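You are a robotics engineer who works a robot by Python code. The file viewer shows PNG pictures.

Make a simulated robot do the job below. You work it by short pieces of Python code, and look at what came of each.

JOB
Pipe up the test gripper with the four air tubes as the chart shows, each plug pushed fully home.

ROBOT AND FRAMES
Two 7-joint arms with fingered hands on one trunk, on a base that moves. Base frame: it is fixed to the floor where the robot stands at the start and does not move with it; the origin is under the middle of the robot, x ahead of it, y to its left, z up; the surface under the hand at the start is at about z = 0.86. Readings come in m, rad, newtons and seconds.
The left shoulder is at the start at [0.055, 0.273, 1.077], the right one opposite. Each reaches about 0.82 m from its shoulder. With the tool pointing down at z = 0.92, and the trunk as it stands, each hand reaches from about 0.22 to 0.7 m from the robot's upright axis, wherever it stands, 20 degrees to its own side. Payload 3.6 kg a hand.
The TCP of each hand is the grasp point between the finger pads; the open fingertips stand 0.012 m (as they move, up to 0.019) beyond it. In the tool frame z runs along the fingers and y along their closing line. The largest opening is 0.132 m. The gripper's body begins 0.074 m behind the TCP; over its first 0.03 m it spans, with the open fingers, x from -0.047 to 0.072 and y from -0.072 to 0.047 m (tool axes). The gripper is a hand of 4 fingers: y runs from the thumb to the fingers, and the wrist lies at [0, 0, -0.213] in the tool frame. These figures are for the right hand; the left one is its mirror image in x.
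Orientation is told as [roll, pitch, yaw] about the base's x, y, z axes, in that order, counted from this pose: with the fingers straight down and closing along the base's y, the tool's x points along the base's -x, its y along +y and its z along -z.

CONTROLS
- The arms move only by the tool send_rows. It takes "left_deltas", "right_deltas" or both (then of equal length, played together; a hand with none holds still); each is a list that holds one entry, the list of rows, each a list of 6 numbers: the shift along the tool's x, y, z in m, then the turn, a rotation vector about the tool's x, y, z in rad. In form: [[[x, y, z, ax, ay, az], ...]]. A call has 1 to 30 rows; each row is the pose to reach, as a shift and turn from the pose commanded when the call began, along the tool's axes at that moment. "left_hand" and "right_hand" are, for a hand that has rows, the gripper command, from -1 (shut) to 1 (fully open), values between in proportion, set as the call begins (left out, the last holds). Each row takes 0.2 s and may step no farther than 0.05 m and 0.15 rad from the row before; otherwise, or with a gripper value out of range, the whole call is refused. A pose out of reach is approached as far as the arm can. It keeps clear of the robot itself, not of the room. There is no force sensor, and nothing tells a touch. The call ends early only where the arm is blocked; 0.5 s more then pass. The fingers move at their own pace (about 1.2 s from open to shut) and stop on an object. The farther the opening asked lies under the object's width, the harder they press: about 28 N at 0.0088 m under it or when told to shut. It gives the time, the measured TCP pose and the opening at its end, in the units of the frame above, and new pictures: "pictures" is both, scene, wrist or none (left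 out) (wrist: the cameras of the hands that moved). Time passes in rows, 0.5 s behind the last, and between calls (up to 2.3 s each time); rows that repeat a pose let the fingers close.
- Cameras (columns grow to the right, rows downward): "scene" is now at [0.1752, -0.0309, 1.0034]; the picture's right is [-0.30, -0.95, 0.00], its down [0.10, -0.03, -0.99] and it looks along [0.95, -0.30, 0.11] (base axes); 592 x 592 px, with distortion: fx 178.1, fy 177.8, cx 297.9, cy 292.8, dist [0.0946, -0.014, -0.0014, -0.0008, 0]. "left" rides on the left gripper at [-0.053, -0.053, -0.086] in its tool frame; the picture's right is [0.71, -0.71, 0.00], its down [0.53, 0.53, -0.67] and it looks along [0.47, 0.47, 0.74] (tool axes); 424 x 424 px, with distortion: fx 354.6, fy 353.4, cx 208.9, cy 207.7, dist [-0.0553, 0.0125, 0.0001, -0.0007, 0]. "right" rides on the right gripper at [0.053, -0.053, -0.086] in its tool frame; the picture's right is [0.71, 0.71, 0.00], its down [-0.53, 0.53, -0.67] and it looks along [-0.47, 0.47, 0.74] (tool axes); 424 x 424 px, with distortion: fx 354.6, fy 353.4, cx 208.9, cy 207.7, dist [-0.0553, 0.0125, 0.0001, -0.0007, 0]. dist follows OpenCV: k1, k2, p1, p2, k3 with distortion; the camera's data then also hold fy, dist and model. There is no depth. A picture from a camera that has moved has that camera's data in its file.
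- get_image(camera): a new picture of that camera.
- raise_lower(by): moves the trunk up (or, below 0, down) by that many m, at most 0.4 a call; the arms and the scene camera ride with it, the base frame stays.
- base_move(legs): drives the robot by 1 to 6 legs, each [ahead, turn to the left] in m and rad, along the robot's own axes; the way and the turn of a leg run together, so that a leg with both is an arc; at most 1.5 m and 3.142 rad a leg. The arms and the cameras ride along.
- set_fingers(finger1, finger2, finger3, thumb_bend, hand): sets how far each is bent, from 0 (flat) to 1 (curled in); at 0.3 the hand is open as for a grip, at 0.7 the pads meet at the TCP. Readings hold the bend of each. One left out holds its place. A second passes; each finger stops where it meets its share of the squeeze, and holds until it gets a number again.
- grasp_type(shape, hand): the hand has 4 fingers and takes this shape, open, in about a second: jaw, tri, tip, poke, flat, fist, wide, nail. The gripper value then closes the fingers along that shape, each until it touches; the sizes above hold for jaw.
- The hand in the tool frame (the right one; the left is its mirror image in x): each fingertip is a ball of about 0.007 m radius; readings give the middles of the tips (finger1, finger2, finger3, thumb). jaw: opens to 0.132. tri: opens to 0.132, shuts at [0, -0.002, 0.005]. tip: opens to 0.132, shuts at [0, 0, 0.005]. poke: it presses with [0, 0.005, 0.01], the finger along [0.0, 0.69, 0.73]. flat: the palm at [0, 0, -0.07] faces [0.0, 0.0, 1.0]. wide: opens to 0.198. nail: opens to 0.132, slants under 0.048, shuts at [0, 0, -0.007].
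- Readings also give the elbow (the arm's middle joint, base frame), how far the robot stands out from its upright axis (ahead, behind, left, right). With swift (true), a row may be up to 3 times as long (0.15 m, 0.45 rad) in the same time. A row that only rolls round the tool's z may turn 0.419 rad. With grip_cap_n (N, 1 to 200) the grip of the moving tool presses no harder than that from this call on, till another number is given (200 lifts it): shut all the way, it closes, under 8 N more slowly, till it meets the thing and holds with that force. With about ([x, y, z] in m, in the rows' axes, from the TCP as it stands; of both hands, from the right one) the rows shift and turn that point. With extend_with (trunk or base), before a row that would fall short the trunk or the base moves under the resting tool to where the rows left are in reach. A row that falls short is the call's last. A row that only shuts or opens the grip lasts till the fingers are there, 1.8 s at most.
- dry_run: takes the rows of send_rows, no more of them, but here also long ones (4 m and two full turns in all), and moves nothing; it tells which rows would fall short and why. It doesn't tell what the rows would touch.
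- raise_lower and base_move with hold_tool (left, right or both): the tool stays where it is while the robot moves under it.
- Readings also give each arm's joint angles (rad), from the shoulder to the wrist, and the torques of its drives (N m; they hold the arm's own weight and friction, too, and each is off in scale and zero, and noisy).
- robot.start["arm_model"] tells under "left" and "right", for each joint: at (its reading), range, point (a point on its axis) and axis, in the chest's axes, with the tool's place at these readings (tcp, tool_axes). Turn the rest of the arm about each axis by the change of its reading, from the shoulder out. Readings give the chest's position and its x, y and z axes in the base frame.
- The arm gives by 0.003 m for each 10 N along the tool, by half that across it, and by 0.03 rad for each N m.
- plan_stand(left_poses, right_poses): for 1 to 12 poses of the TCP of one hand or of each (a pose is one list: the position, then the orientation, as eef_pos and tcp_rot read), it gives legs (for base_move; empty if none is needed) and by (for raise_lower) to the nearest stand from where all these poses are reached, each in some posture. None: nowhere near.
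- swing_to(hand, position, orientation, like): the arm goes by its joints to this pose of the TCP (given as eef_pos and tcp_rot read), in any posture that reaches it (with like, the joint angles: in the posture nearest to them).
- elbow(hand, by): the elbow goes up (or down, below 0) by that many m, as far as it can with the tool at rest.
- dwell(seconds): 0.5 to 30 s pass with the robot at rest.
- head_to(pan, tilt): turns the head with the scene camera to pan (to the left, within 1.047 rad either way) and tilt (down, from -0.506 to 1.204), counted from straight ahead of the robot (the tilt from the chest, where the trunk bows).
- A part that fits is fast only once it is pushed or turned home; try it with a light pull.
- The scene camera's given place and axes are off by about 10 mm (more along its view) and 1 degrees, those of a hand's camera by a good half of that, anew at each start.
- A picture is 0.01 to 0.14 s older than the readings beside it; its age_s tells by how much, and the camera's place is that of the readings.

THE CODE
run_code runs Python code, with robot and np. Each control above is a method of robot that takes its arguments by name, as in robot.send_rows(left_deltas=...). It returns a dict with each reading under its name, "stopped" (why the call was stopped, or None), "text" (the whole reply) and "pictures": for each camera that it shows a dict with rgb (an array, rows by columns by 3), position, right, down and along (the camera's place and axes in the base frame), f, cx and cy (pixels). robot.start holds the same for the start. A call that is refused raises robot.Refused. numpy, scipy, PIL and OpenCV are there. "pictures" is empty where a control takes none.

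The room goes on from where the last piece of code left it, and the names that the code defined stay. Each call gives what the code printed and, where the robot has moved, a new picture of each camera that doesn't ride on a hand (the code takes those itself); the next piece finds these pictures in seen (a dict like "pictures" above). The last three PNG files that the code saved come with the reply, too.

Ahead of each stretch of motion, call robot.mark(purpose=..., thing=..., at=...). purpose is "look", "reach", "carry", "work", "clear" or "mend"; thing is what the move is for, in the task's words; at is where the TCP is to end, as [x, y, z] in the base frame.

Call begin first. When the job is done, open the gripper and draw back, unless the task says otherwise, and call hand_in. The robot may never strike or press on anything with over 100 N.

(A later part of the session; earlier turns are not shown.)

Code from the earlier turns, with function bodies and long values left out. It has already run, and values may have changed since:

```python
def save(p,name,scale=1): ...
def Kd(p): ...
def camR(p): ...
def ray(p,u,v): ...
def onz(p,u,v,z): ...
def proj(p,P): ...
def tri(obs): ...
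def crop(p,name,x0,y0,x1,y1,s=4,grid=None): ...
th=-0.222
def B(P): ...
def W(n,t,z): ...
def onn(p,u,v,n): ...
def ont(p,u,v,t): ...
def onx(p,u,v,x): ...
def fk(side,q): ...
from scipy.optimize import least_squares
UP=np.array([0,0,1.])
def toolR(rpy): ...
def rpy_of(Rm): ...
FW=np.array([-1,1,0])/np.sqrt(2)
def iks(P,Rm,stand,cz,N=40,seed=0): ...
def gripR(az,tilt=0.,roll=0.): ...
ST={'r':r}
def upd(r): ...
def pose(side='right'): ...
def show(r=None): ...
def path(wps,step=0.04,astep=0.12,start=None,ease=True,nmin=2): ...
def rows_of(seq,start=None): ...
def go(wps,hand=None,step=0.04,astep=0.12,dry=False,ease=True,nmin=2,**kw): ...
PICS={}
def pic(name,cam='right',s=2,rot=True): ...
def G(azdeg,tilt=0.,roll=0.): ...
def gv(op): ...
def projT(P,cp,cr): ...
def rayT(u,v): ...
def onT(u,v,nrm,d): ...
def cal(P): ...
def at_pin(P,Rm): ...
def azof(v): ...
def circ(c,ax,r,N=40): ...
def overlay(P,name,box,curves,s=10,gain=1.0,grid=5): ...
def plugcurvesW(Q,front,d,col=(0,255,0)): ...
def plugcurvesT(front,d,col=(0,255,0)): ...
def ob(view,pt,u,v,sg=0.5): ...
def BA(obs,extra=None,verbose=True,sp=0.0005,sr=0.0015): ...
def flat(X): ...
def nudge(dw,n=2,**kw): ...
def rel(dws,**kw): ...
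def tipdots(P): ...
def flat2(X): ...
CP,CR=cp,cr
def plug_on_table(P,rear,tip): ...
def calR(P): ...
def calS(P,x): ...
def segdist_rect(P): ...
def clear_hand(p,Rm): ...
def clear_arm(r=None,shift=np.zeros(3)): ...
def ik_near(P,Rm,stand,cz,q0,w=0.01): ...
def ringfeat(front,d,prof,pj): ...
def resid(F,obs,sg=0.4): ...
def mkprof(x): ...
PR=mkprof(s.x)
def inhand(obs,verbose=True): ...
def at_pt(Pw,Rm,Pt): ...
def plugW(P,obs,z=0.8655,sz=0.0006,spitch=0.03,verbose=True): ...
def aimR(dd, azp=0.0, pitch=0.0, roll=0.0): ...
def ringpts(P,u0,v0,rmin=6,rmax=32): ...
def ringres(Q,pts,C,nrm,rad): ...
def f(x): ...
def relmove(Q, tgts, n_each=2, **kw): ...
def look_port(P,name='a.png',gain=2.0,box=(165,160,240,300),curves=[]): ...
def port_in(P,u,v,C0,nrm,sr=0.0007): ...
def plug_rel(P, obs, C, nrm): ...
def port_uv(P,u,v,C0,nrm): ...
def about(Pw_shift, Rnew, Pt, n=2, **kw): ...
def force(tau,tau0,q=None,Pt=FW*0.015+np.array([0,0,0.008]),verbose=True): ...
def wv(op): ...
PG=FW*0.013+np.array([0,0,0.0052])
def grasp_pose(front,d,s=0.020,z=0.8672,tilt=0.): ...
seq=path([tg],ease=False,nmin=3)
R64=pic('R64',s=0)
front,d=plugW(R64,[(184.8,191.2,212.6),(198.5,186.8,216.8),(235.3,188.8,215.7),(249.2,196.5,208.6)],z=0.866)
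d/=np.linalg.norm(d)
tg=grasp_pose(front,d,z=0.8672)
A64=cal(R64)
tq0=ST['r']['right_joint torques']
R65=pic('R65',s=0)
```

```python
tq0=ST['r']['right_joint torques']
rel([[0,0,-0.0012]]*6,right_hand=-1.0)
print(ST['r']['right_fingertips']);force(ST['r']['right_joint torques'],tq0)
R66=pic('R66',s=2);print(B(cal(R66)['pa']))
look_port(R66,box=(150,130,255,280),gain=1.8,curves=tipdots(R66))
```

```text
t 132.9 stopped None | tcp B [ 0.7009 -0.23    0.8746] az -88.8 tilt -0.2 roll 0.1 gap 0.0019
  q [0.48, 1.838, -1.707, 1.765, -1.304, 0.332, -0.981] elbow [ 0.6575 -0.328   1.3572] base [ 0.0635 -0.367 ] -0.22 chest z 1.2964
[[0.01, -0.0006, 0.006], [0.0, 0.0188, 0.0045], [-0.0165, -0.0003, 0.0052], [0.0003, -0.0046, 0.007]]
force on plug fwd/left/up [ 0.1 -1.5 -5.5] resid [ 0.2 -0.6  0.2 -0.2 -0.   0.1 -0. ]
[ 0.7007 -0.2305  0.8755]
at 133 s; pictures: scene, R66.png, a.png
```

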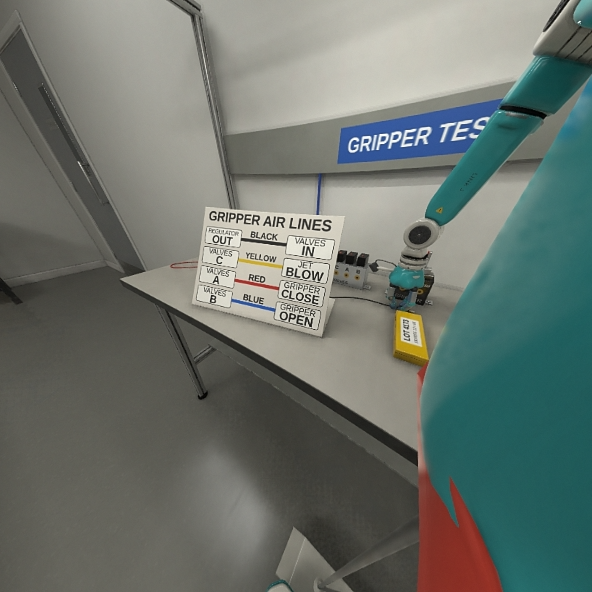

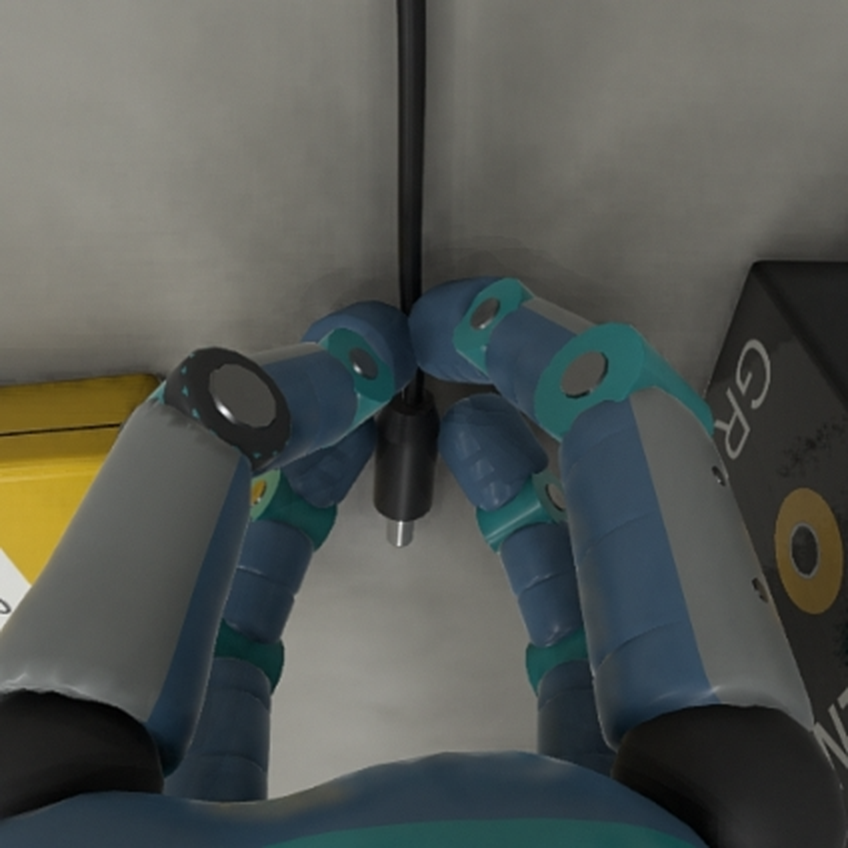

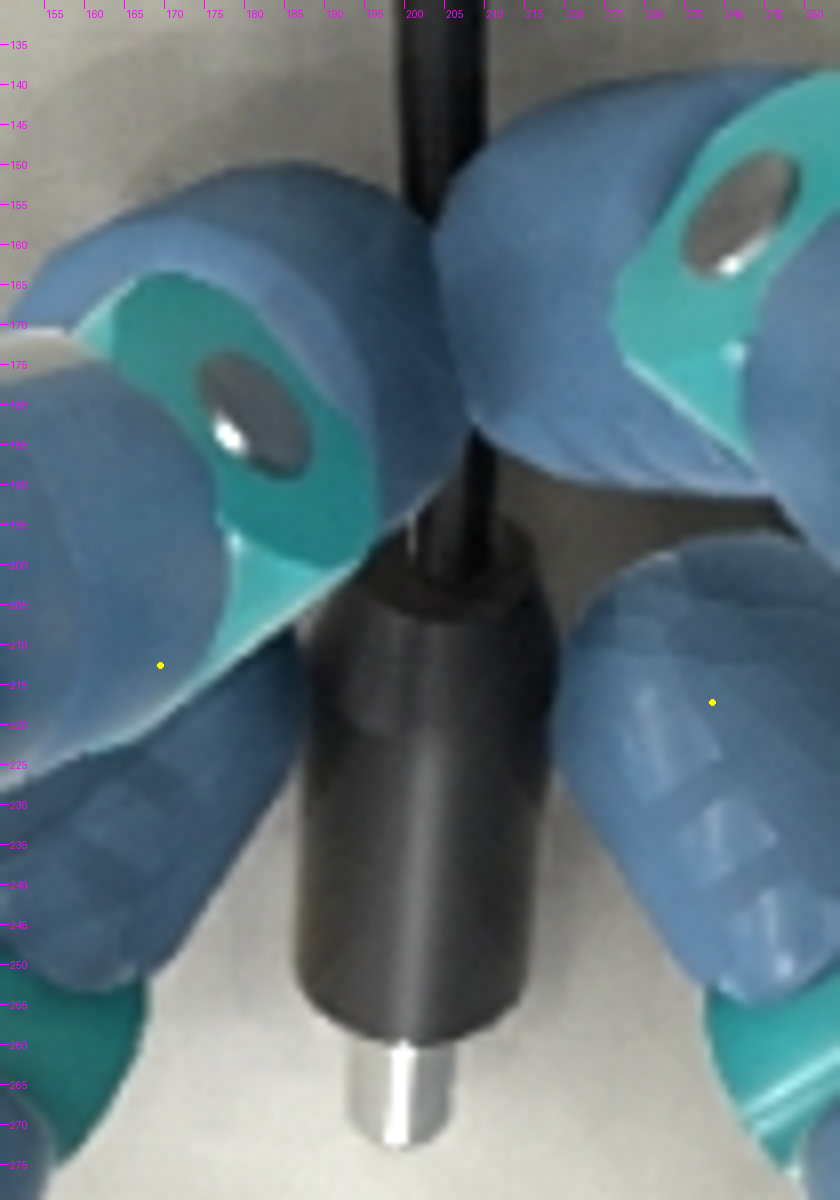

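```python
rel([[0,0,-0.001]]*4)
print(ST['r']['right_fingertips']);force(ST['r']['right_joint torques'],tq0)
R67=pic('R67',s=0);print(B(cal(R67)['pa']))
look_port(R67,box=(150,130,255,280),gain=1.8,curves=tipdots(R67))
```

```text
t 136.0 stopped None | tcp B [ 0.7007 -0.2294  0.8738] az -88.8 tilt -0.5 roll 0.2 gap 0.0
  q [0.48, 1.836, -1.705, 1.763, -1.311, 0.332, -0.974] elbow [ 0.654  -0.3282  1.3549] base [ 0.0635 -0.367 ] -0.22 chest z 1.2964
[[0.0046, -0.0013, 0.0057], [-0.0001, 0.008, 0.0002], [-0.0072, 0.0007, 0.0012], [0.0, 0.0016, 0.0042]]
force on plug fwd/left/up [-0.6 -2.6 -7. ] resid [-0.1 -0.4  0.2 -0.1 -0.   0.1  0. ]
[ 0.7012 -0.2292  0.8736]
at 136 s; pictures: scene, a.png
```

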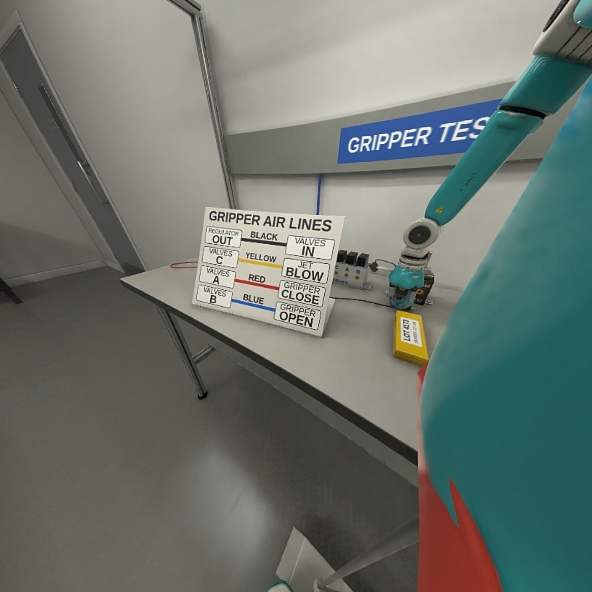

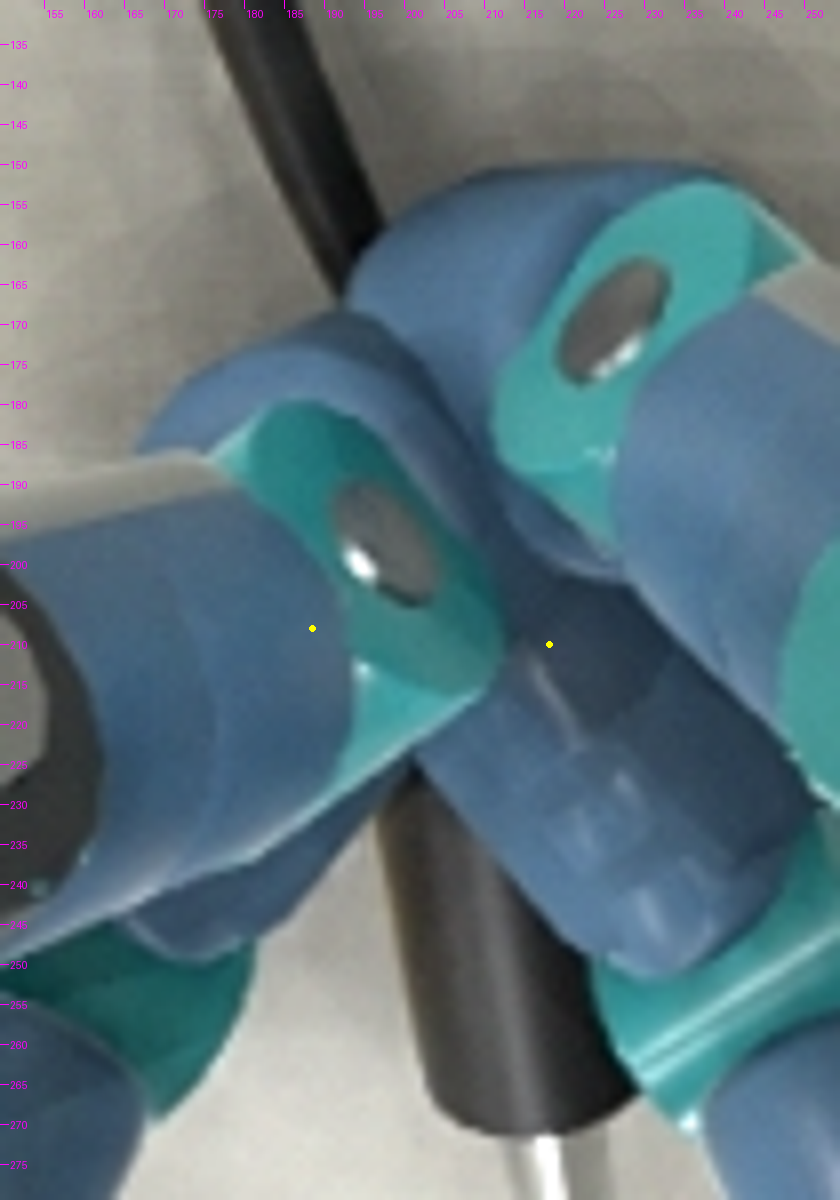

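```python
P=pic('c1','right',2) 
show()
```

```text
t 136.0 stopped None | tcp B [ 0.7007 -0.2294  0.8738] az -88.8 tilt -0.5 roll 0.2 gap 0.0
  q [0.48, 1.836, -1.705, 1.763, -1.311, 0.332, -0.974] elbow [ 0.654  -0.3282  1.3549] base [ 0.0635 -0.367 ] -0.22 chest z 1.2964
at 136 s; pictures: c1.png
```

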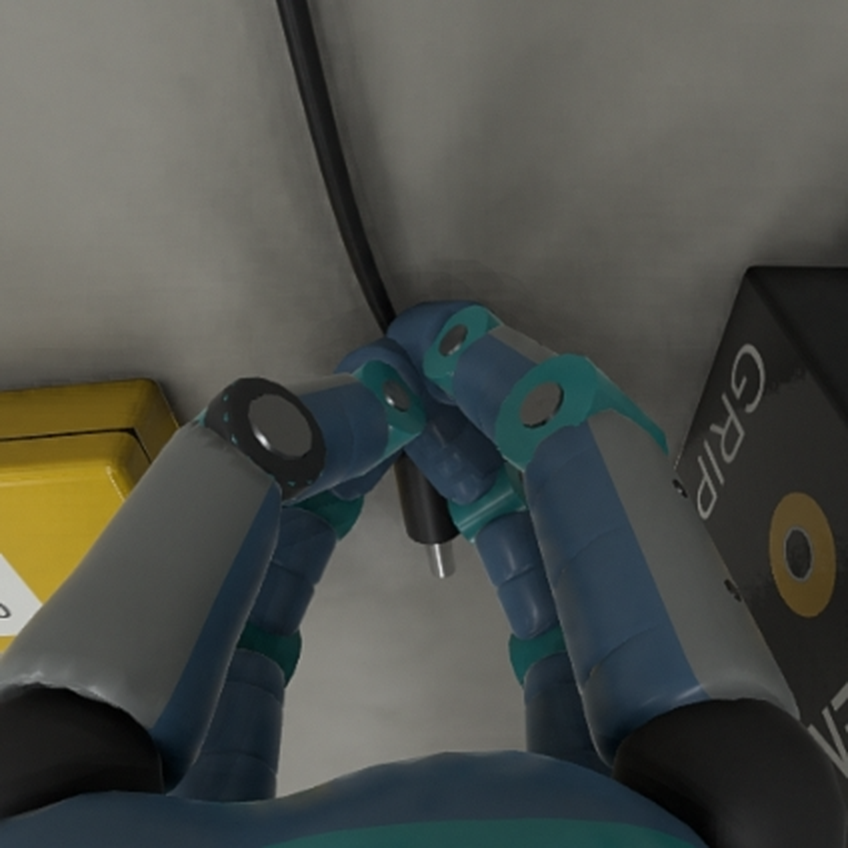

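```python
for k,P in PICS.items():
    if k[0]=='R' and 'tips' in P:
        p,Rm=P['tcp'];f=Rm@FW
        T=np.array(P['tips'])
        print(k,B(p),'az',round(azof(f),1),'tilt',round(np.degrees(np.arcsin(f[2])),1),'rho',np.hypot(T[:,0],T[:,1]).round(4),'z',T[:,2].round(4))
```

```text
R3 [ 0.4687 -0.5421  1.2476] az 134.6 tilt -0.1 rho [0.0717 0.0711 0.0718 0.0725] z [0.0048 0.0044 0.0047 0.0051]
R4 [ 0.7045 -0.6306  0.9905] az -144.9 tilt 0.2 rho [0.0289 0.0286 0.0282 0.0288] z [0.0056 0.0052 0.005  0.0062]
R5 [ 0.7039 -0.6298  0.9918] az -144.9 tilt 0.2 rho [0.1012 0.0695 0.0684 0.1047] z [-0.0157  0.0083  0.0081 -0.0177]
R6 [ 0.7267 -0.6079  0.9083] az -145.8 tilt 11.8 rho [0.1012 0.0616 0.0624 0.1052] z [-0.0157  0.011   0.0109 -0.0197]
R7 [ 0.7268 -0.6082  0.9083] az -145.8 tilt 11.8 rho [0.1012 0.0614 0.057  0.1052] z [-0.0157  0.011   0.0113 -0.0197]
R8 [ 0.7268 -0.6082  0.9083] az -145.8 tilt 11.8 rho [0.0989 0.0319 0.0176 0.0975] z [-0.0116  0.0127  0.006  -0.0115]
R9 [ 0.7268 -0.6082  0.9083] az -145.8 tilt 11.8 rho [0.0989 0.0175 0.0176 0.0975] z [-0.0116  0.0049  0.006  -0.0115]
R10 [ 0.7205 -0.6134  0.8685] az -145.8 tilt 11.0 rho [0.1    0.0264 0.0264 0.0975] z [-0.0134  0.0055  0.0048 -0.0115]
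R11 [ 0.7206 -0.6138  0.8683] az -145.8 tilt 11.0 rho [0.1    0.0264 0.0256 0.0975] z [-0.0134  0.0055  0.0054 -0.0115]
R12 [ 0.7224 -0.6125  0.8712] az -145.8 tilt 11.0 rho [0.1    0.0264 0.0256 0.0975] z [-0.0134  0.0055  0.0054 -0.0115]
R13 [ 0.7219 -0.6117  0.8751] az -145.7 tilt 11.2 rho [0.1    0.0121 0.0176 0.0975] z [-0.0134  0.0089  0.0099 -0.0115]
R14 [ 0.7223 -0.6117  0.8755] az -145.8 tilt 11.2 rho [0.1    0.0111 0.0183 0.0975] z [-0.0134  0.0086  0.0115 -0.0115]
R15 [ 0.7227 -0.612   0.8813] az -146.0 tilt 11.0 rho [0.1    0.0114 0.0167 0.0975] z [-0.0134  0.0091  0.0111 -0.0115]
R16 [ 0.7214 -0.6129  0.8814] az -146.0 tilt 11.0 rho [0.1    0.0138 0.0254 0.0975] z [-0.0134  0.0055  0.0113 -0.0115]
R17 [ 0.7188 -0.6122  0.8734] az -144.6 tilt 12.2 rho [0.1    0.0259 0.0258 0.0975] z [-0.0134  0.0048  0.0046 -0.0115]
R18 [ 0.7187 -0.6123  0.8738] az -144.6 tilt 12.2 rho [0.1    0.014  0.0143 0.0975] z [-0.0134  0.0058  0.0056 -0.0115]
R19 [ 0.7187 -0.6126  0.8731] az -144.6 tilt 12.0 rho [0.1    0.0144 0.0143 0.0975] z [-0.0134  0.005   0.0056 -0.0115]
R20 [ 0.7208 -0.6097  0.8755] az -144.6 tilt 12.0 rho [0.1    0.0139 0.0138 0.0975] z [-0.0134  0.0096  0.0081 -0.0115]
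R21 [ 0.7193 -0.6117  0.9091] az -144.5 tilt 12.0 rho [0.1    0.0153 0.0136 0.0975] z [-0.0134  0.0086  0.0073 -0.0115]
R22 [ 0.6094 -0.4603  1.0077] az -0.4 tilt 8.0 rho [0.1    0.0155 0.0127 0.0975] z [-0.0134  0.0097  0.0078 -0.0115]
R23 [ 0.6947 -0.4245  0.9325] az 28.1 tilt 3.2 rho [0.1    0.0153 0.0127 0.0975] z [-0.0134  0.0095  0.0078 -0.0115]
R24 [ 0.6926 -0.1224  0.9352] az 28.5 tilt 3.1 rho [0.1    0.0153 0.0127 0.0975] z [-0.0134  0.0095  0.0078 -0.0115]
R25 [ 0.6926 -0.1018  0.9327] az 28.5 tilt 3.1 rho [0.1    0.0153 0.0127 0.0975] z [-0.0134  0.0095  0.0078 -0.0115]
R26 [ 0.7021 -0.0845  0.9315] az 7.0 tilt 1.7 rho [0.1    0.0143 0.0127 0.0975] z [-0.0134  0.0094  0.0078 -0.0115]
R27 [0.6947 0.0892 0.9163] az 2.3 tilt 2.1 rho [0.1    0.0133 0.0113 0.0975] z [-0.0134  0.0104  0.0086 -0.0115]
R28 [0.688  0.1493 0.881 ] az 14.0 tilt 11.8 rho [0.1    0.0133 0.0113 0.0975] z [-0.0134  0.0104  0.0086 -0.0115]
R29 [0.6881 0.1492 0.8808] az 13.9 tilt 11.8 rho [0.1    0.0258 0.0249 0.0975] z [-0.0134  0.0071  0.0059 -0.0115]
R30 [0.6937 0.1493 0.8706] az 17.0 tilt 11.3 rho [0.1    0.0194 0.0204 0.0976] z [-0.0134  0.0046  0.0044 -0.0136]
R31 [0.6958 0.1492 0.8753] az 17.1 tilt 11.8 rho [0.1    0.0182 0.0126 0.097 ] z [-0.0134  0.008   0.0094 -0.0119]
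R32 [0.6985 0.162  0.9072] az 4.6 tilt 5.7 rho [0.1    0.0182 0.0121 0.097 ] z [-0.0134  0.008   0.0111 -0.0119]
R33 [0.7123 0.1633 0.9143] az 6.9 tilt 2.0 rho [0.1    0.0182 0.0121 0.097 ] z [-0.0134  0.008   0.0111 -0.0119]
R34 [0.7176 0.163  0.9134] az 6.9 tilt 1.8 rho [0.1    0.0163 0.0104 0.097 ] z [-0.0134  0.0092  0.0097 -0.0119]
R35 [0.7208 0.1649 0.9163] az 7.1 tilt 1.7 rho [0.1    0.018  0.0086 0.097 ] z [-0.0134  0.009   0.0101 -0.0119]
R36 [0.7229 0.1619 0.917 ] az 7.0 tilt 1.9 rho [0.1    0.018  0.0099 0.097 ] z [-0.0134  0.009   0.01   -0.0119]
R37 [0.7242 0.1624 0.9158] az 7.3 tilt 2.1 rho [0.1    0.018  0.0089 0.097 ] z [-0.0134  0.009   0.0099 -0.0119]
R38 [0.7225 0.161  0.9168] az 6.9 tilt 2.0 rho [0.1    0.018  0.0101 0.097 ] z [-0.0134  0.009   0.0108 -0.0119]
R39 [0.718  0.1618 0.9166] az 6.7 tilt 2.3 rho [0.1    0.0222 0.0195 0.097 ] z [-0.0134  0.0079  0.009  -0.0119]
R40 [0.7025 0.1626 0.9052] az -0.7 tilt 4.9 rho [0.1    0.0217 0.0245 0.097 ] z [-0.0134  0.0061  0.0092 -0.0119]
R41 [0.7156 0.1655 0.9075] az -0.6 tilt 4.6 rho [0.1    0.0153 0.0127 0.097 ] z [-0.0134  0.0052  0.0048 -0.0119]
R42 [0.7214 0.1647 0.9065] az -0.1 tilt 5.5 rho [0.1    0.0134 0.0147 0.097 ] z [-0.0134  0.006   0.006  -0.0119]
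R43 [0.7065 0.1648 0.909 ] az -1.4 tilt 8.6 rho [0.1    0.0099 0.0127 0.097 ] z [-0.0134  0.0053  0.0048 -0.0119]
R44 [0.72   0.1682 0.9073] az -1.4 tilt 8.5 rho [0.1    0.0159 0.0183 0.097 ] z [-0.0134  0.0059  0.0072 -0.0119]
R45 [0.7194 0.1666 0.9088] az -1.1 tilt 13.1 rho [0.1    0.0127 0.0153 0.097 ] z [-0.0134  0.0076  0.008  -0.0119]
R46 [0.727  0.1669 0.9061] az -1.2 tilt 12.5 rho [0.1    0.0099 0.0147 0.097 ] z [-0.0134  0.0071  0.0081 -0.0119]
R47 [0.7208 0.1662 0.9076] az -1.3 tilt 13.0 rho [0.1    0.0126 0.0154 0.097 ] z [-0.0134  0.0088  0.0092 -0.0119]
R48 [0.7079 0.1669 0.9131] az -1.2 tilt 13.0 rho [0.1    0.0068 0.0137 0.097 ] z [-0.0134  0.0068  0.0094 -0.0119]
R49 [0.7095 0.169  0.9117] az -1.0 tilt 12.1 rho [0.1    0.0031 0.013  0.097 ] z [-0.0134  0.0062  0.0108 -0.0119]
R50 [0.7039 0.1676 0.9113] az -1.3 tilt 13.1 rho [0.1    0.0029 0.013  0.097 ] z [-0.0134  0.0075  0.0108 -0.0119]
R51 [0.6987 0.1672 0.9112] az -1.2 tilt 13.3 rho [0.1    0.0029 0.0132 0.097 ] z [-0.0134  0.0075  0.0115 -0.0119]
R52 [0.7139 0.1662 0.91  ] az -1.2 tilt 12.5 rho [0.1    0.0067 0.0126 0.097 ] z [-0.0134  0.0034  0.0126 -0.0119]
R53 [0.7068 0.1669 0.9126] az -1.2 tilt 12.9 rho [0.1    0.0107 0.0275 0.097 ] z [-0.0134  0.0021  0.0153 -0.0119]
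R54 [0.7142 0.1664 0.9076] az -0.8 tilt 10.0 rho [0.0366 0.0219 0.0221 0.0254] z [0.0053 0.0054 0.0053 0.0066]
R55 [0.7137 0.1652 0.909 ] az -0.8 tilt 10.0 rho [0.0107 0.0194 0.0173 0.0049] z [0.0064 0.0062 0.0051 0.0072]
R56 [0.7184 0.1671 0.908 ] az -0.6 tilt 13.2 rho [0.0031 0.0141 0.0129 0.0034] z [0.0061 0.0035 0.0032 0.0048]
R57 [0.7215 0.1662 0.9075] az -0.5 tilt 12.9 rho [0.0031 0.0141 0.0129 0.0034] z [0.0061 0.0035 0.0032 0.0048]
R58 [0.7197 0.1652 0.9088] az -1.0 tilt 14.6 rho [0.0031 0.0158 0.0102 0.0025] z [0.0061 0.0045 0.0028 0.0038]
R59 [0.682  0.1667 0.9263] az 0.1 tilt 1.5 rho [0.0246 0.0243 0.0241 0.0241] z [0.005  0.0056 0.0056 0.0047]
R60 [0.6869 0.1704 0.9702] az -10.0 tilt -0.0 rho [0.0366 0.0373 0.0376 0.0373] z [0.0047 0.0043 0.0054 0.0053]
R61 [ 0.6863 -0.1481  0.9657] az -90.0 tilt 0.1 rho [0.0325 0.032  0.0323 0.0307] z [0.0048 0.0052 0.0056 0.0049]
R62 [ 0.7011 -0.2309  0.889 ] az -88.4 tilt 0.3 rho [0.0231 0.021  0.0227 0.0213] z [0.005  0.0046 0.0052 0.0049]
R63 [ 0.7013 -0.2305  0.889 ] az -88.4 tilt 0.4 rho [0.0231 0.021  0.0227 0.0213] z [0.005  0.0046 0.0052 0.0049]
R64 [ 0.701  -0.2283  0.8895] az -88.4 tilt 0.4 rho [0.0231 0.021  0.0227 0.0213] z [0.005  0.0046 0.0052 0.0049]
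R65 [ 0.7002 -0.2311  0.8726] az -88.6 tilt 0.0 rho [0.0231 0.021  0.0227 0.0213] z [0.005  0.0046 0.0052 0.0049]
R66 [ 0.7009 -0.23    0.8746] az -88.8 tilt -0.2 rho [0.01   0.0188 0.0165 0.0046] z [0.006  0.0045 0.0052 0.007 ]
R67 [ 0.7007 -0.2294  0.8738] az -88.8 tilt -0.5 rho [0.0048 0.008  0.0072 0.0016] z [0.0057 0.0002 0.0012 0.0042]
at 136 s; pictures: none, as the robot has not moved
```

```python
save(PICS['R61'],'a.png',2); save(PICS['R60'],'b.png',2)
Q=cal(PICS['c1'])
for nm,(u,v) in {'grip corner bottom':(375,134),'box corner':(78,190)}.items():
    print(nm,B(onz(Q,u,v,0.8603)))
S=pic('s1','scene',2)
```

```text
grip corner bottom [ 0.759  -0.2117  0.8603]
box corner [ 0.655  -0.2371  0.8603]
at 136 s; pictures: a.png, b.png, s1.png
```

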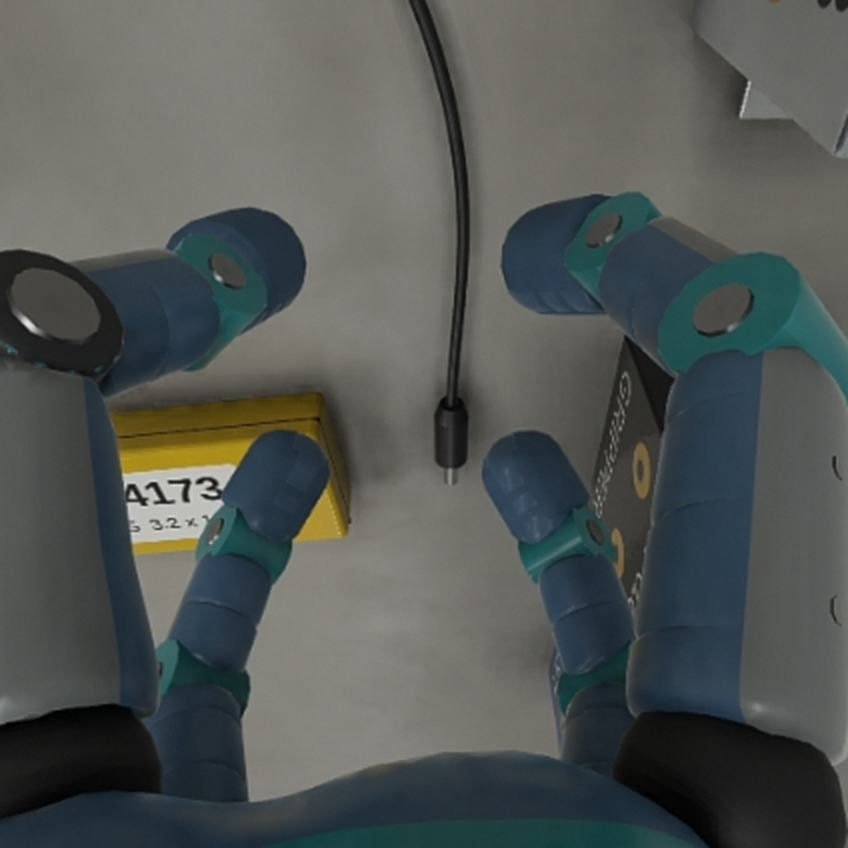

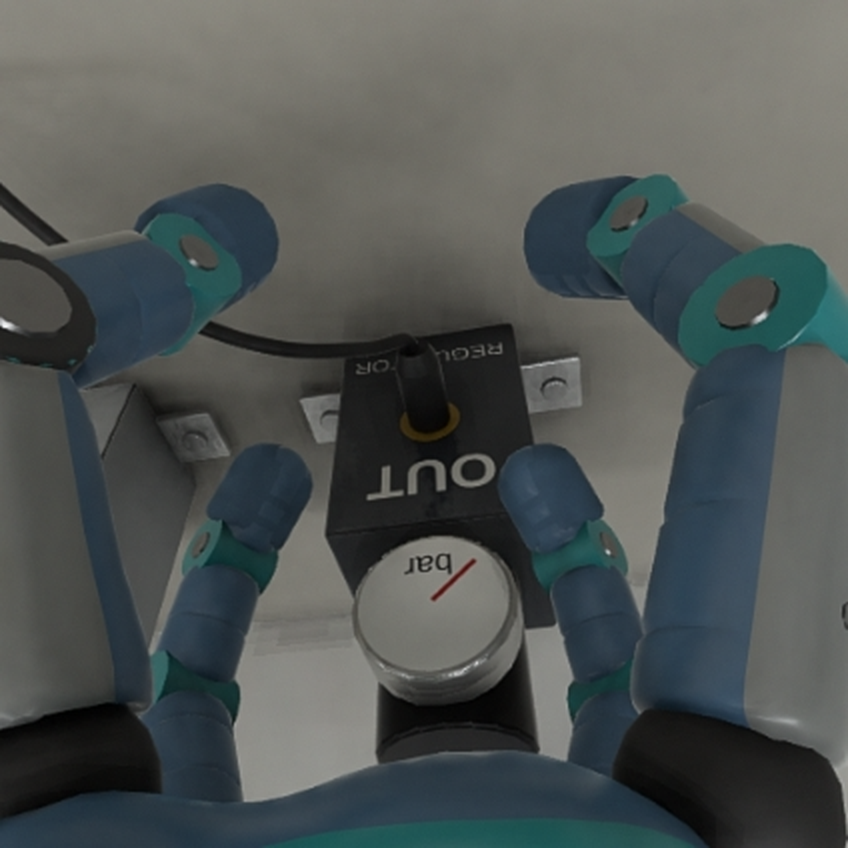

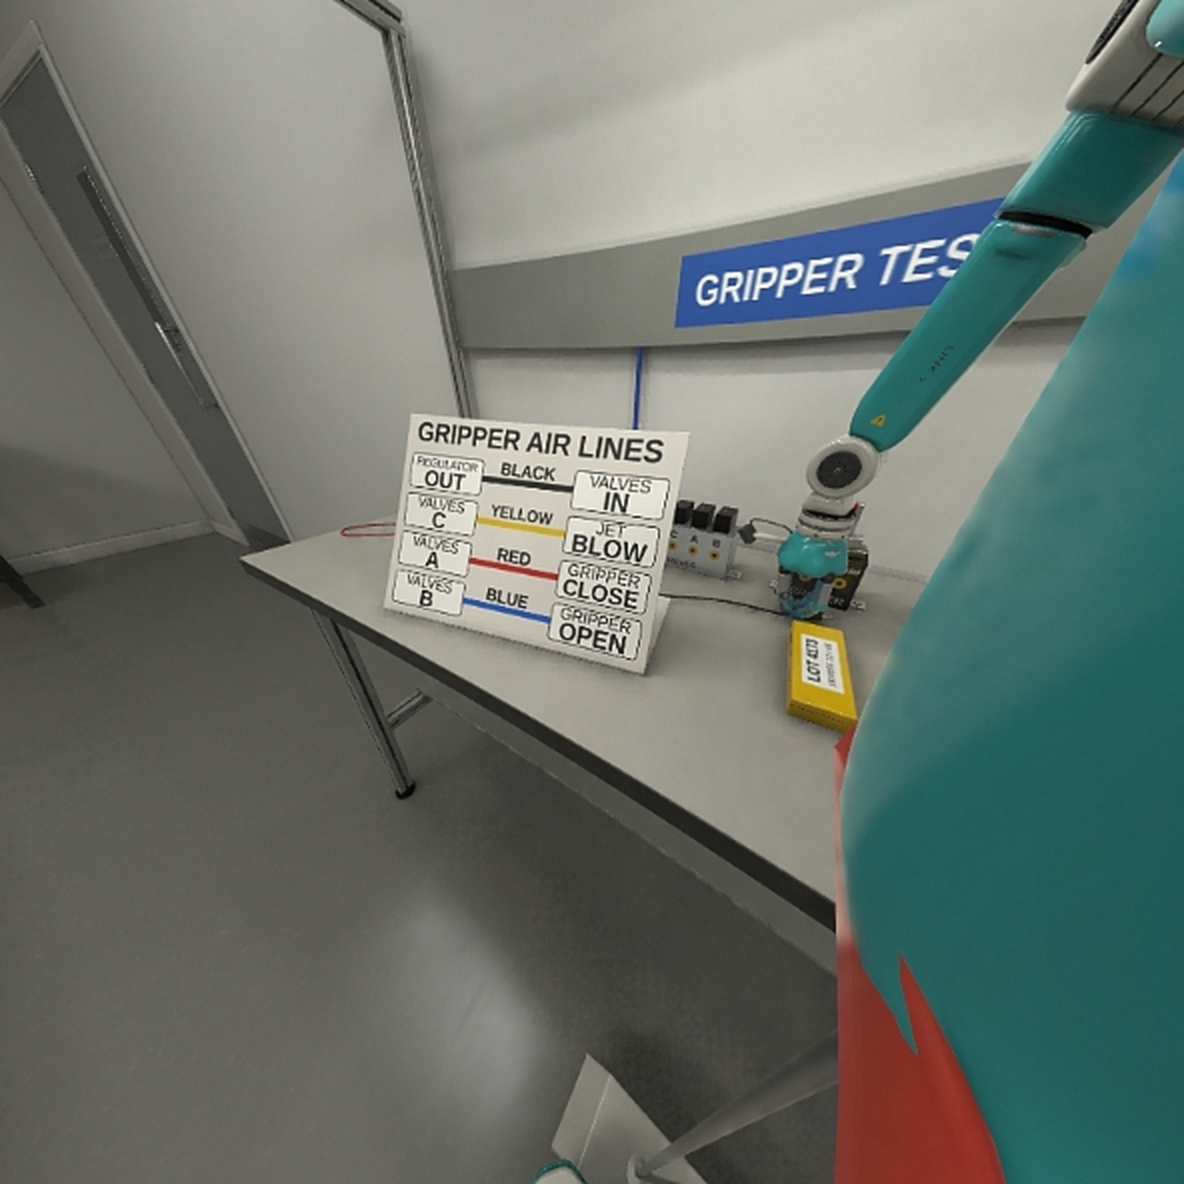

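```python
tg=W(0.701,-0.234,0.890)
robot.mark(purpose='mend',thing='second plug of the black tube',at=[float(x) for x in tg])
p,Rm=pose()
go([(p+UP*0.008,Rm),(tg,G(-87,11))],hand=-0.68,step=0.01,astep=0.06)
r=upd(robot.set_fingers(finger1=0.0,thumb_bend=0.0,hand='right'));show();print(r['right_fingertips'])
P=pic('R68','right',2)
look_port(P,'a.png',2.0,(165,190,245,300))
```

```text
t 137.9 stopped None | tcp B [ 0.7007 -0.2363  0.8864] az -87.1 tilt 11.6 roll -0.4 gap 0.0325
  q [0.548, 1.815, -1.662, 1.733, -1.374, 0.646, -0.916] elbow [ 0.6562 -0.3201  1.3521] base [ 0.0635 -0.367 ] -0.22 chest z 1.2966
t 139.2 stopped None | tcp B [ 0.7005 -0.2346  0.8862] az -87.1 tilt 11.6 roll -0.4 gap 0.1027
  q [0.548, 1.813, -1.662, 1.731, -1.374, 0.644, -0.916] elbow [ 0.6532 -0.3215  1.3537] base [ 0.0635 -0.367 ] -0.22 chest z 1.2966
[[0.0787, 0.0002, -0.0003], [0.0002, 0.0225, 0.0051], [-0.0216, -0.0002, 0.0053], [0.0, -0.0889, -0.0056]]
at 139 s; pictures: scene, R68.png, a.png
```

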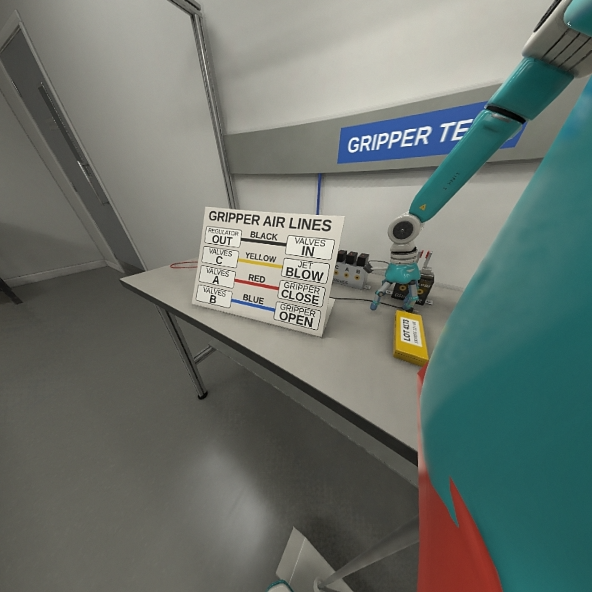

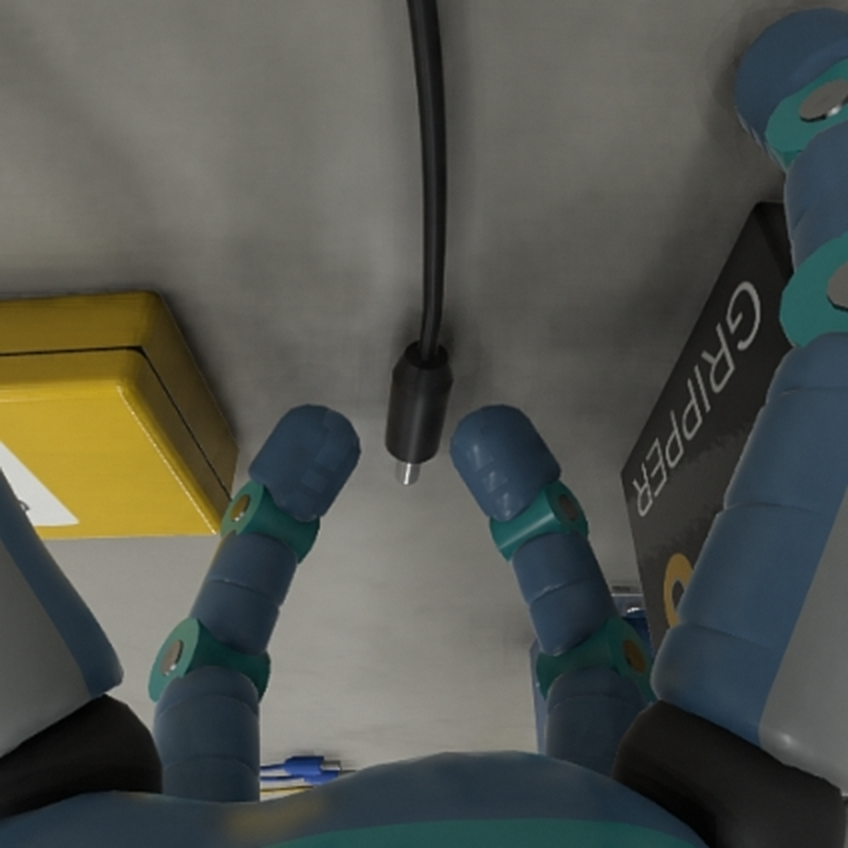

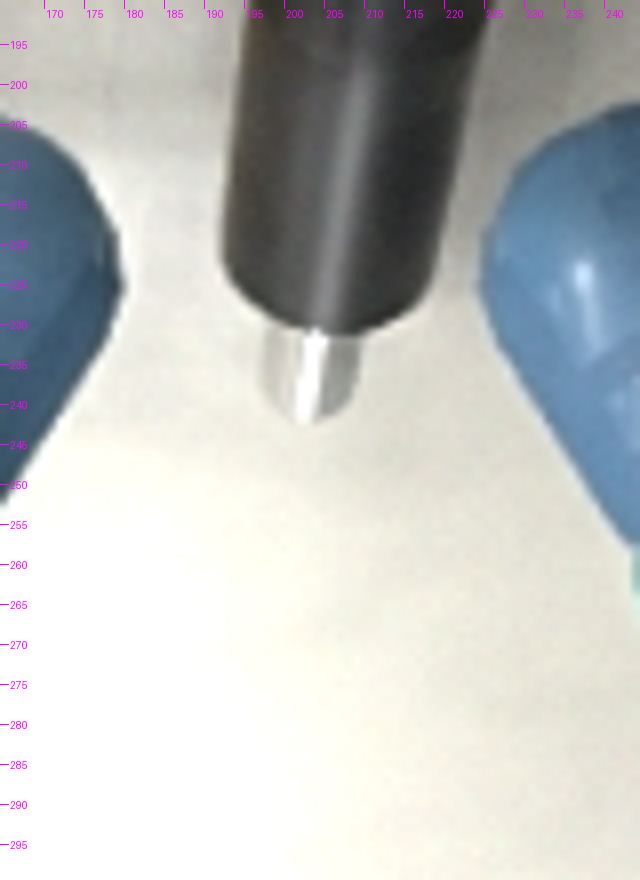

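```python
from scipy.spatial import ConvexHull
from scipy.ndimage import gaussian_filter, map_coordinates
def sil(pj,F,d,prof,n=90):
    uv=np.vstack([pj(circ(F+s*d,d,r_,n)) for s,r_ in prof]);h=ConvexHull(uv);return uv[h.vertices],h.equations
BODY=PR[:3];STEM=[(0.0,PR[3][1]),PR[3]]
def sil_samples(pj,F,d,prof,step=1.5):
    V,_=sil(pj,F,d,prof);V=np.vstack([V,V[:1]]);L=np.r_[0,np.cumsum(np.linalg.norm(np.diff(V,axis=0),axis=1))]
    s=np.arange(0,L[-1],step);X=np.c_[np.interp(s,L,V[:,0]),np.interp(s,L,V[:,1])]
    T=np.roll(X,-1,0)-np.roll(X,1,0);T/=np.linalg.norm(T,axis=1)[:,None];N=np.c_[T[:,1],-T[:,0]]
    N*=np.sign(((X-X.mean(0))*N).sum(1))[:,None];return X,N
def sdist(eq,X): return (X@eq[:,:2].T+eq[:,2]).max(1)
def edges(P,X,N,key,rng=3.0,thr=0.1):
    # key(image) is high on the plug; the edge is where it falls most steeply going outward
    Y=key(np.asarray(P['rgb']).astype(float));s=np.arange(-rng,rng+.01,0.1);out=[];
    for x,n_ in zip(X,N):
        y=map_coordinates(Y,[x[1]+s*n_[1],x[0]+s*n_[0]],order=3,mode='nearest');g=-np.gradient(y,0.1);k=np.argmax(g)
        if 0<k<len(s)-1 and g[k]>thr: out.append(x+s[k]*n_)
        else: out.append([np.nan,np.nan])
    return np.array(out)
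def sm(Y): return gaussian_filter(Y,0.7)
KEY={'black':lambda im:sm(-im.mean(2)/60),
     'blue':lambda im:sm((im[...,2]-im[...,1])/(im.mean(2)+20)),
     'red':lambda im:sm((im[...,0]-im[...,1])/(im.mean(2)+20)),
     'yellow':lambda im:sm((im[...,0]-im[...,2])/(im.mean(2)+20))}
def fingermask(P):
    im=gaussian_filter(np.asarray(P['rgb']).astype(float),(0.7,0.7,0));m=im.mean(2)+10
    return ((im[...,2]-im[...,0])/m>0.22)&((im[...,1]-im[...,0])/m>0.12)&((im[...,2]-im[...,1])/m<0.55)
def fit_sil(P,pj,un,y0,prior,col,xs,stem=None,name='a.png',gain=2.0,rngs=(5,3,2),thr=0.06,excl=None,box=None):
    y=np.array(y0,float);from scipy.ndimage import binary_dilation
    FM=binary_dilation(fingermask(P),iterations=2)
    for rng in rngs:
        F,d=un(y);X,N=sil_samples(pj,F,d,BODY)
        rear=pj((F+PR[0][0]*d)[None])[0];w=np.linalg.norm(pj(circ(F+PR[0][0]*d,d,0.0046,12))-rear,axis=1).max()
        keep=np.linalg.norm(X-rear,axis=1)>w
        E=edges(P,X[keep],N[keep],KEY[col],rng,thr);E=E[~np.isnan(E[:,0])]
        E=E[~FM[np.clip(E[:,1].round().astype(int),0,423),np.clip(E[:,0].round().astype(int),0,423)]]
        if excl is not None: E=E[~excl(E)]
        def f(y):
            F,d=un(y);r_=sdist(sil(pj,F,d,BODY)[1],E)/0.5/np.sqrt(max(1,len(E)/20))
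            if stem is not None: r_=np.r_[r_,resid(ringfeat(F,d,[PR[3]],pj),[stem])]
            return np.r_[r_,prior(y)]
        s=least_squares(f,y,x_scale=xs,loss='soft_l1',f_scale=0.7);y=s.x
    F,d=un(y);res=sdist(sil(pj,F,d,BODY)[1],E);sd=np.sqrt(np.diag(np.linalg.pinv(s.jac.T@s.jac)))
    V,_=sil(pj,F,d,BODY);V2,_=sil(pj,F,d,STEM);c=pj((F-0.008*d)[None])[0]
    box=box or (int(c[0])-45,int(c[1])-55,int(c[0])+45,int(c[1])+55)
    Q=dict(P);Q['rgb']=np.clip(np.asarray(P['rgb']).astype(float)*gain,0,255)
    overlay(Q,name,box,[(np.vstack([V,V[:1]]),(0,255,0)),(np.vstack([V2,V2[:1]]),(0,255,255))]+[(e[None],(255,0,255)) for e in E],s=8)
    print('edge pts',len(E),'rms px',round(float(np.sqrt(np.mean(res**2))),2),'mean',round(float(res.mean()),2),'sd',sd.round(4))
    return y
def fitW(P,uv_front,az,col,z=0.866,sz=0.0004,spitch=0.02,**kw):
    Q=cal(P);pj=lambda X:proj(Q,X)
    def un(y): a=th+y[3];return W(*y[:3]),np.array([np.cos(a)*np.cos(y[4]),np.sin(a)*np.cos(y[4]),np.sin(y[4])])
    def pr(y): F,dd=un(y);return np.array([((F-0.012*dd)[2]-z)/sz,y[4]/spitch])
    y=fit_sil(P,pj,un,np.r_[B(onz(Q,*uv_front,z)),np.radians(az),0],pr,col,[.001,.001,.001,.03,.03],**kw);F,dd=un(y)
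    print('front',B(F),'az',round(azof(dd),1),'pitch',round(np.degrees(y[4]),1));return F,dd
P=PICS['R68']
F,d=fitW(P,(205.5,221),-92,'black',stem=(242.3,197.3,209.3))
print(B(cal(P)['pa']))
rr=robot.get_image(camera='right');print(rr.keys())
```

```text
edge pts 83 rms px 0.21 mean 0.11 sd [0.0001 0.001  0.0006 0.0057 0.0166]
front [ 0.7043 -0.2752  0.8679] az -93.1 pitch 5.0
[ 0.7014 -0.235   0.8862]
dict_keys(['stopped', 'text', 'taken', 'pictures'])
at 139 s; pictures: a.png
```

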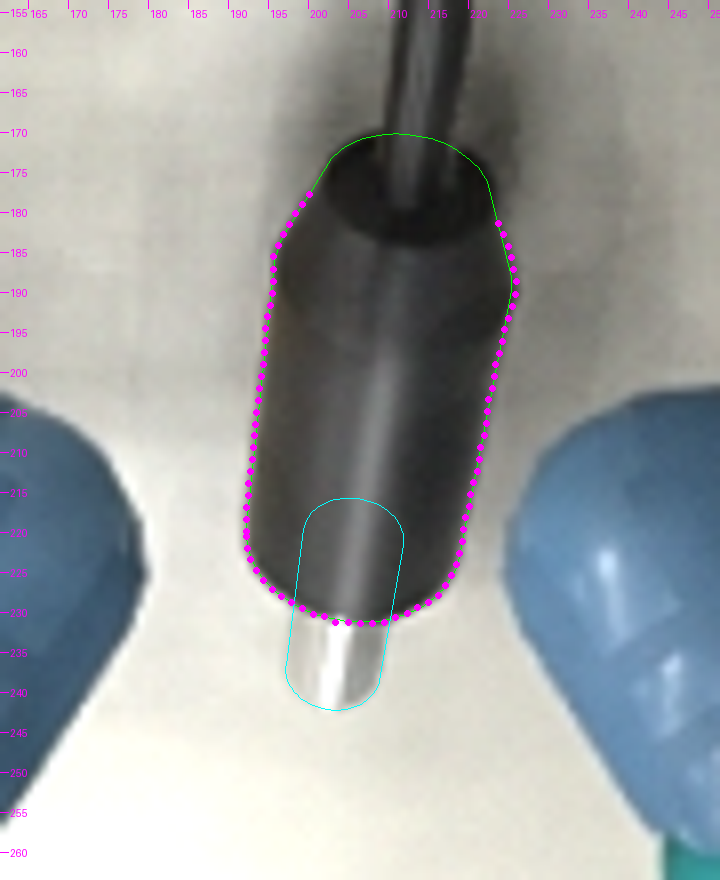

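```python
for T in [(0.0787,0,-0.0003),(0.09,0,-0.006),(0.1,0,-0.0134)]:
    print(T,projT(np.array(T),CP,CR)[0])
print(ST['r']['right_bend']); print(rr['text'][:600]); print(rr['taken'])
P=pic('R69','right',2)
```

```text
(0.0787, 0, -0.0003) [[435.797  17.833]]
(0.09, 0, -0.006) [[500.9584 -14.9515]]
(0.1, 0, -0.0134) [[584.9838 -51.0043]]
[0.25, 0.61, 0.61, 0.34]
taken
at 139 s; pictures: R69.png
```

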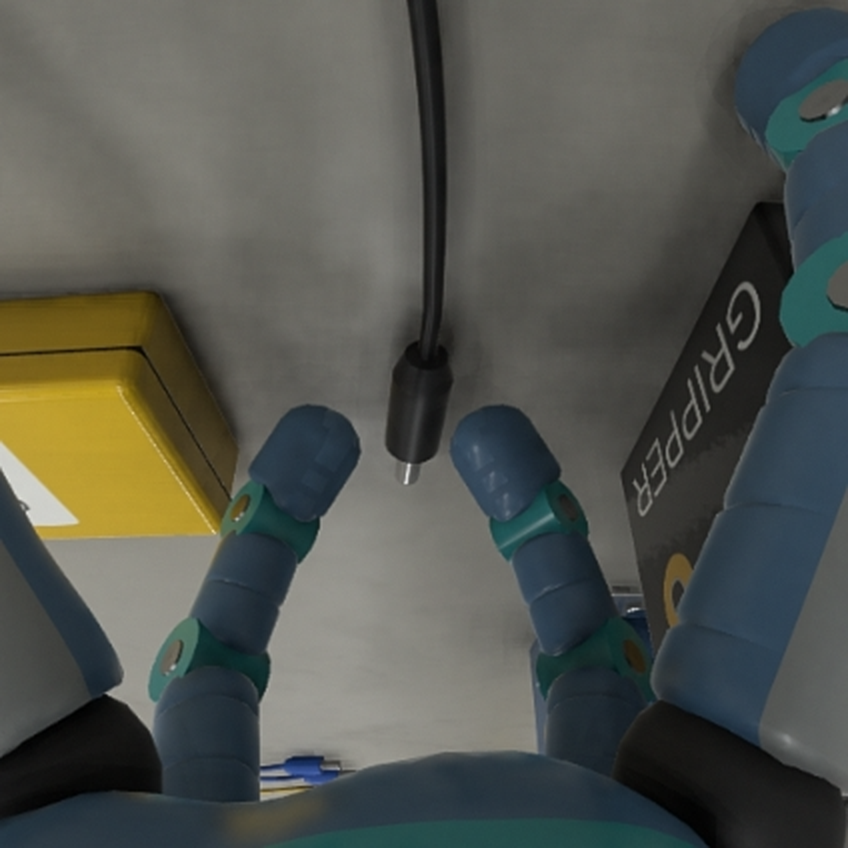

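```python
r=upd(robot.set_fingers(finger1=0.0,thumb_bend=0.0,hand='right'));print(r['right_fingertips'],r['right_bend'])
tau0=r['right_joint torques']
P=pic('R70','right',0);Q=cal(P)
F,d=fitW(P,(205.5,221),-92,'black',stem=(242.3,197.3,209.3))
T=np.array(r['right_fingertips'])
if min(np.hypot(*T[0,:2]),np.hypot(*T[3,:2]))>0.095:
    tg=at_pt(np.r_[(F-0.016*d)[:2],0.8665],G(-88.5,9.5),PG)
    robot.mark(purpose='reach',thing='second plug of the black tube',at=[float(x) for x in tg[0]])
    relmove(Q,[(tg[0]+UP*0.008,tg[1]),tg],4,step=0.008)
    print(B(tg[0]));force(ST['r']['right_joint torques'],tau0);print(ST['r']['right_fingertips'])
    P=pic('R71','right',2)
```

```text
[[0.0964, -0.0001, -0.0097], [0.0002, 0.0225, 0.0051], [-0.0216, -0.0002, 0.0053], [-0.0002, -0.1009, -0.0143]] [0.06, 0.61, 0.61, 0.21]
edge pts 83 rms px 0.2 mean 0.1 sd [0.0001 0.001  0.0006 0.0059 0.0167]
front [ 0.7043 -0.2753  0.8678] az -93.0 pitch 5.1
t 141.3 stopped None | tcp B [ 0.7049 -0.2476  0.8718] az -88.5 tilt 9.4 roll 0.2 gap 0.1252
  q [0.499, 1.794, -1.684, 1.714, -1.363, 0.539, -0.922] elbow [ 0.6579 -0.3211  1.3463] base [ 0.0635 -0.367 ] -0.22 chest z 1.2966
[ 0.7048 -0.2457  0.8695]
force on plug fwd/left/up [-0.9  0.4 -2. ] resid [ 0.6 -0.2 -0.   0.1 -0.1  0.   0.1]
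[[0.0964, -0.0001, -0.0097], [0.0002, 0.0225, 0.0051], [-0.0216, -0.0002, 0.0053], [0.0005, -0.1019, -0.0158]]
at 141 s; pictures: scene, a.png, R71.png
```

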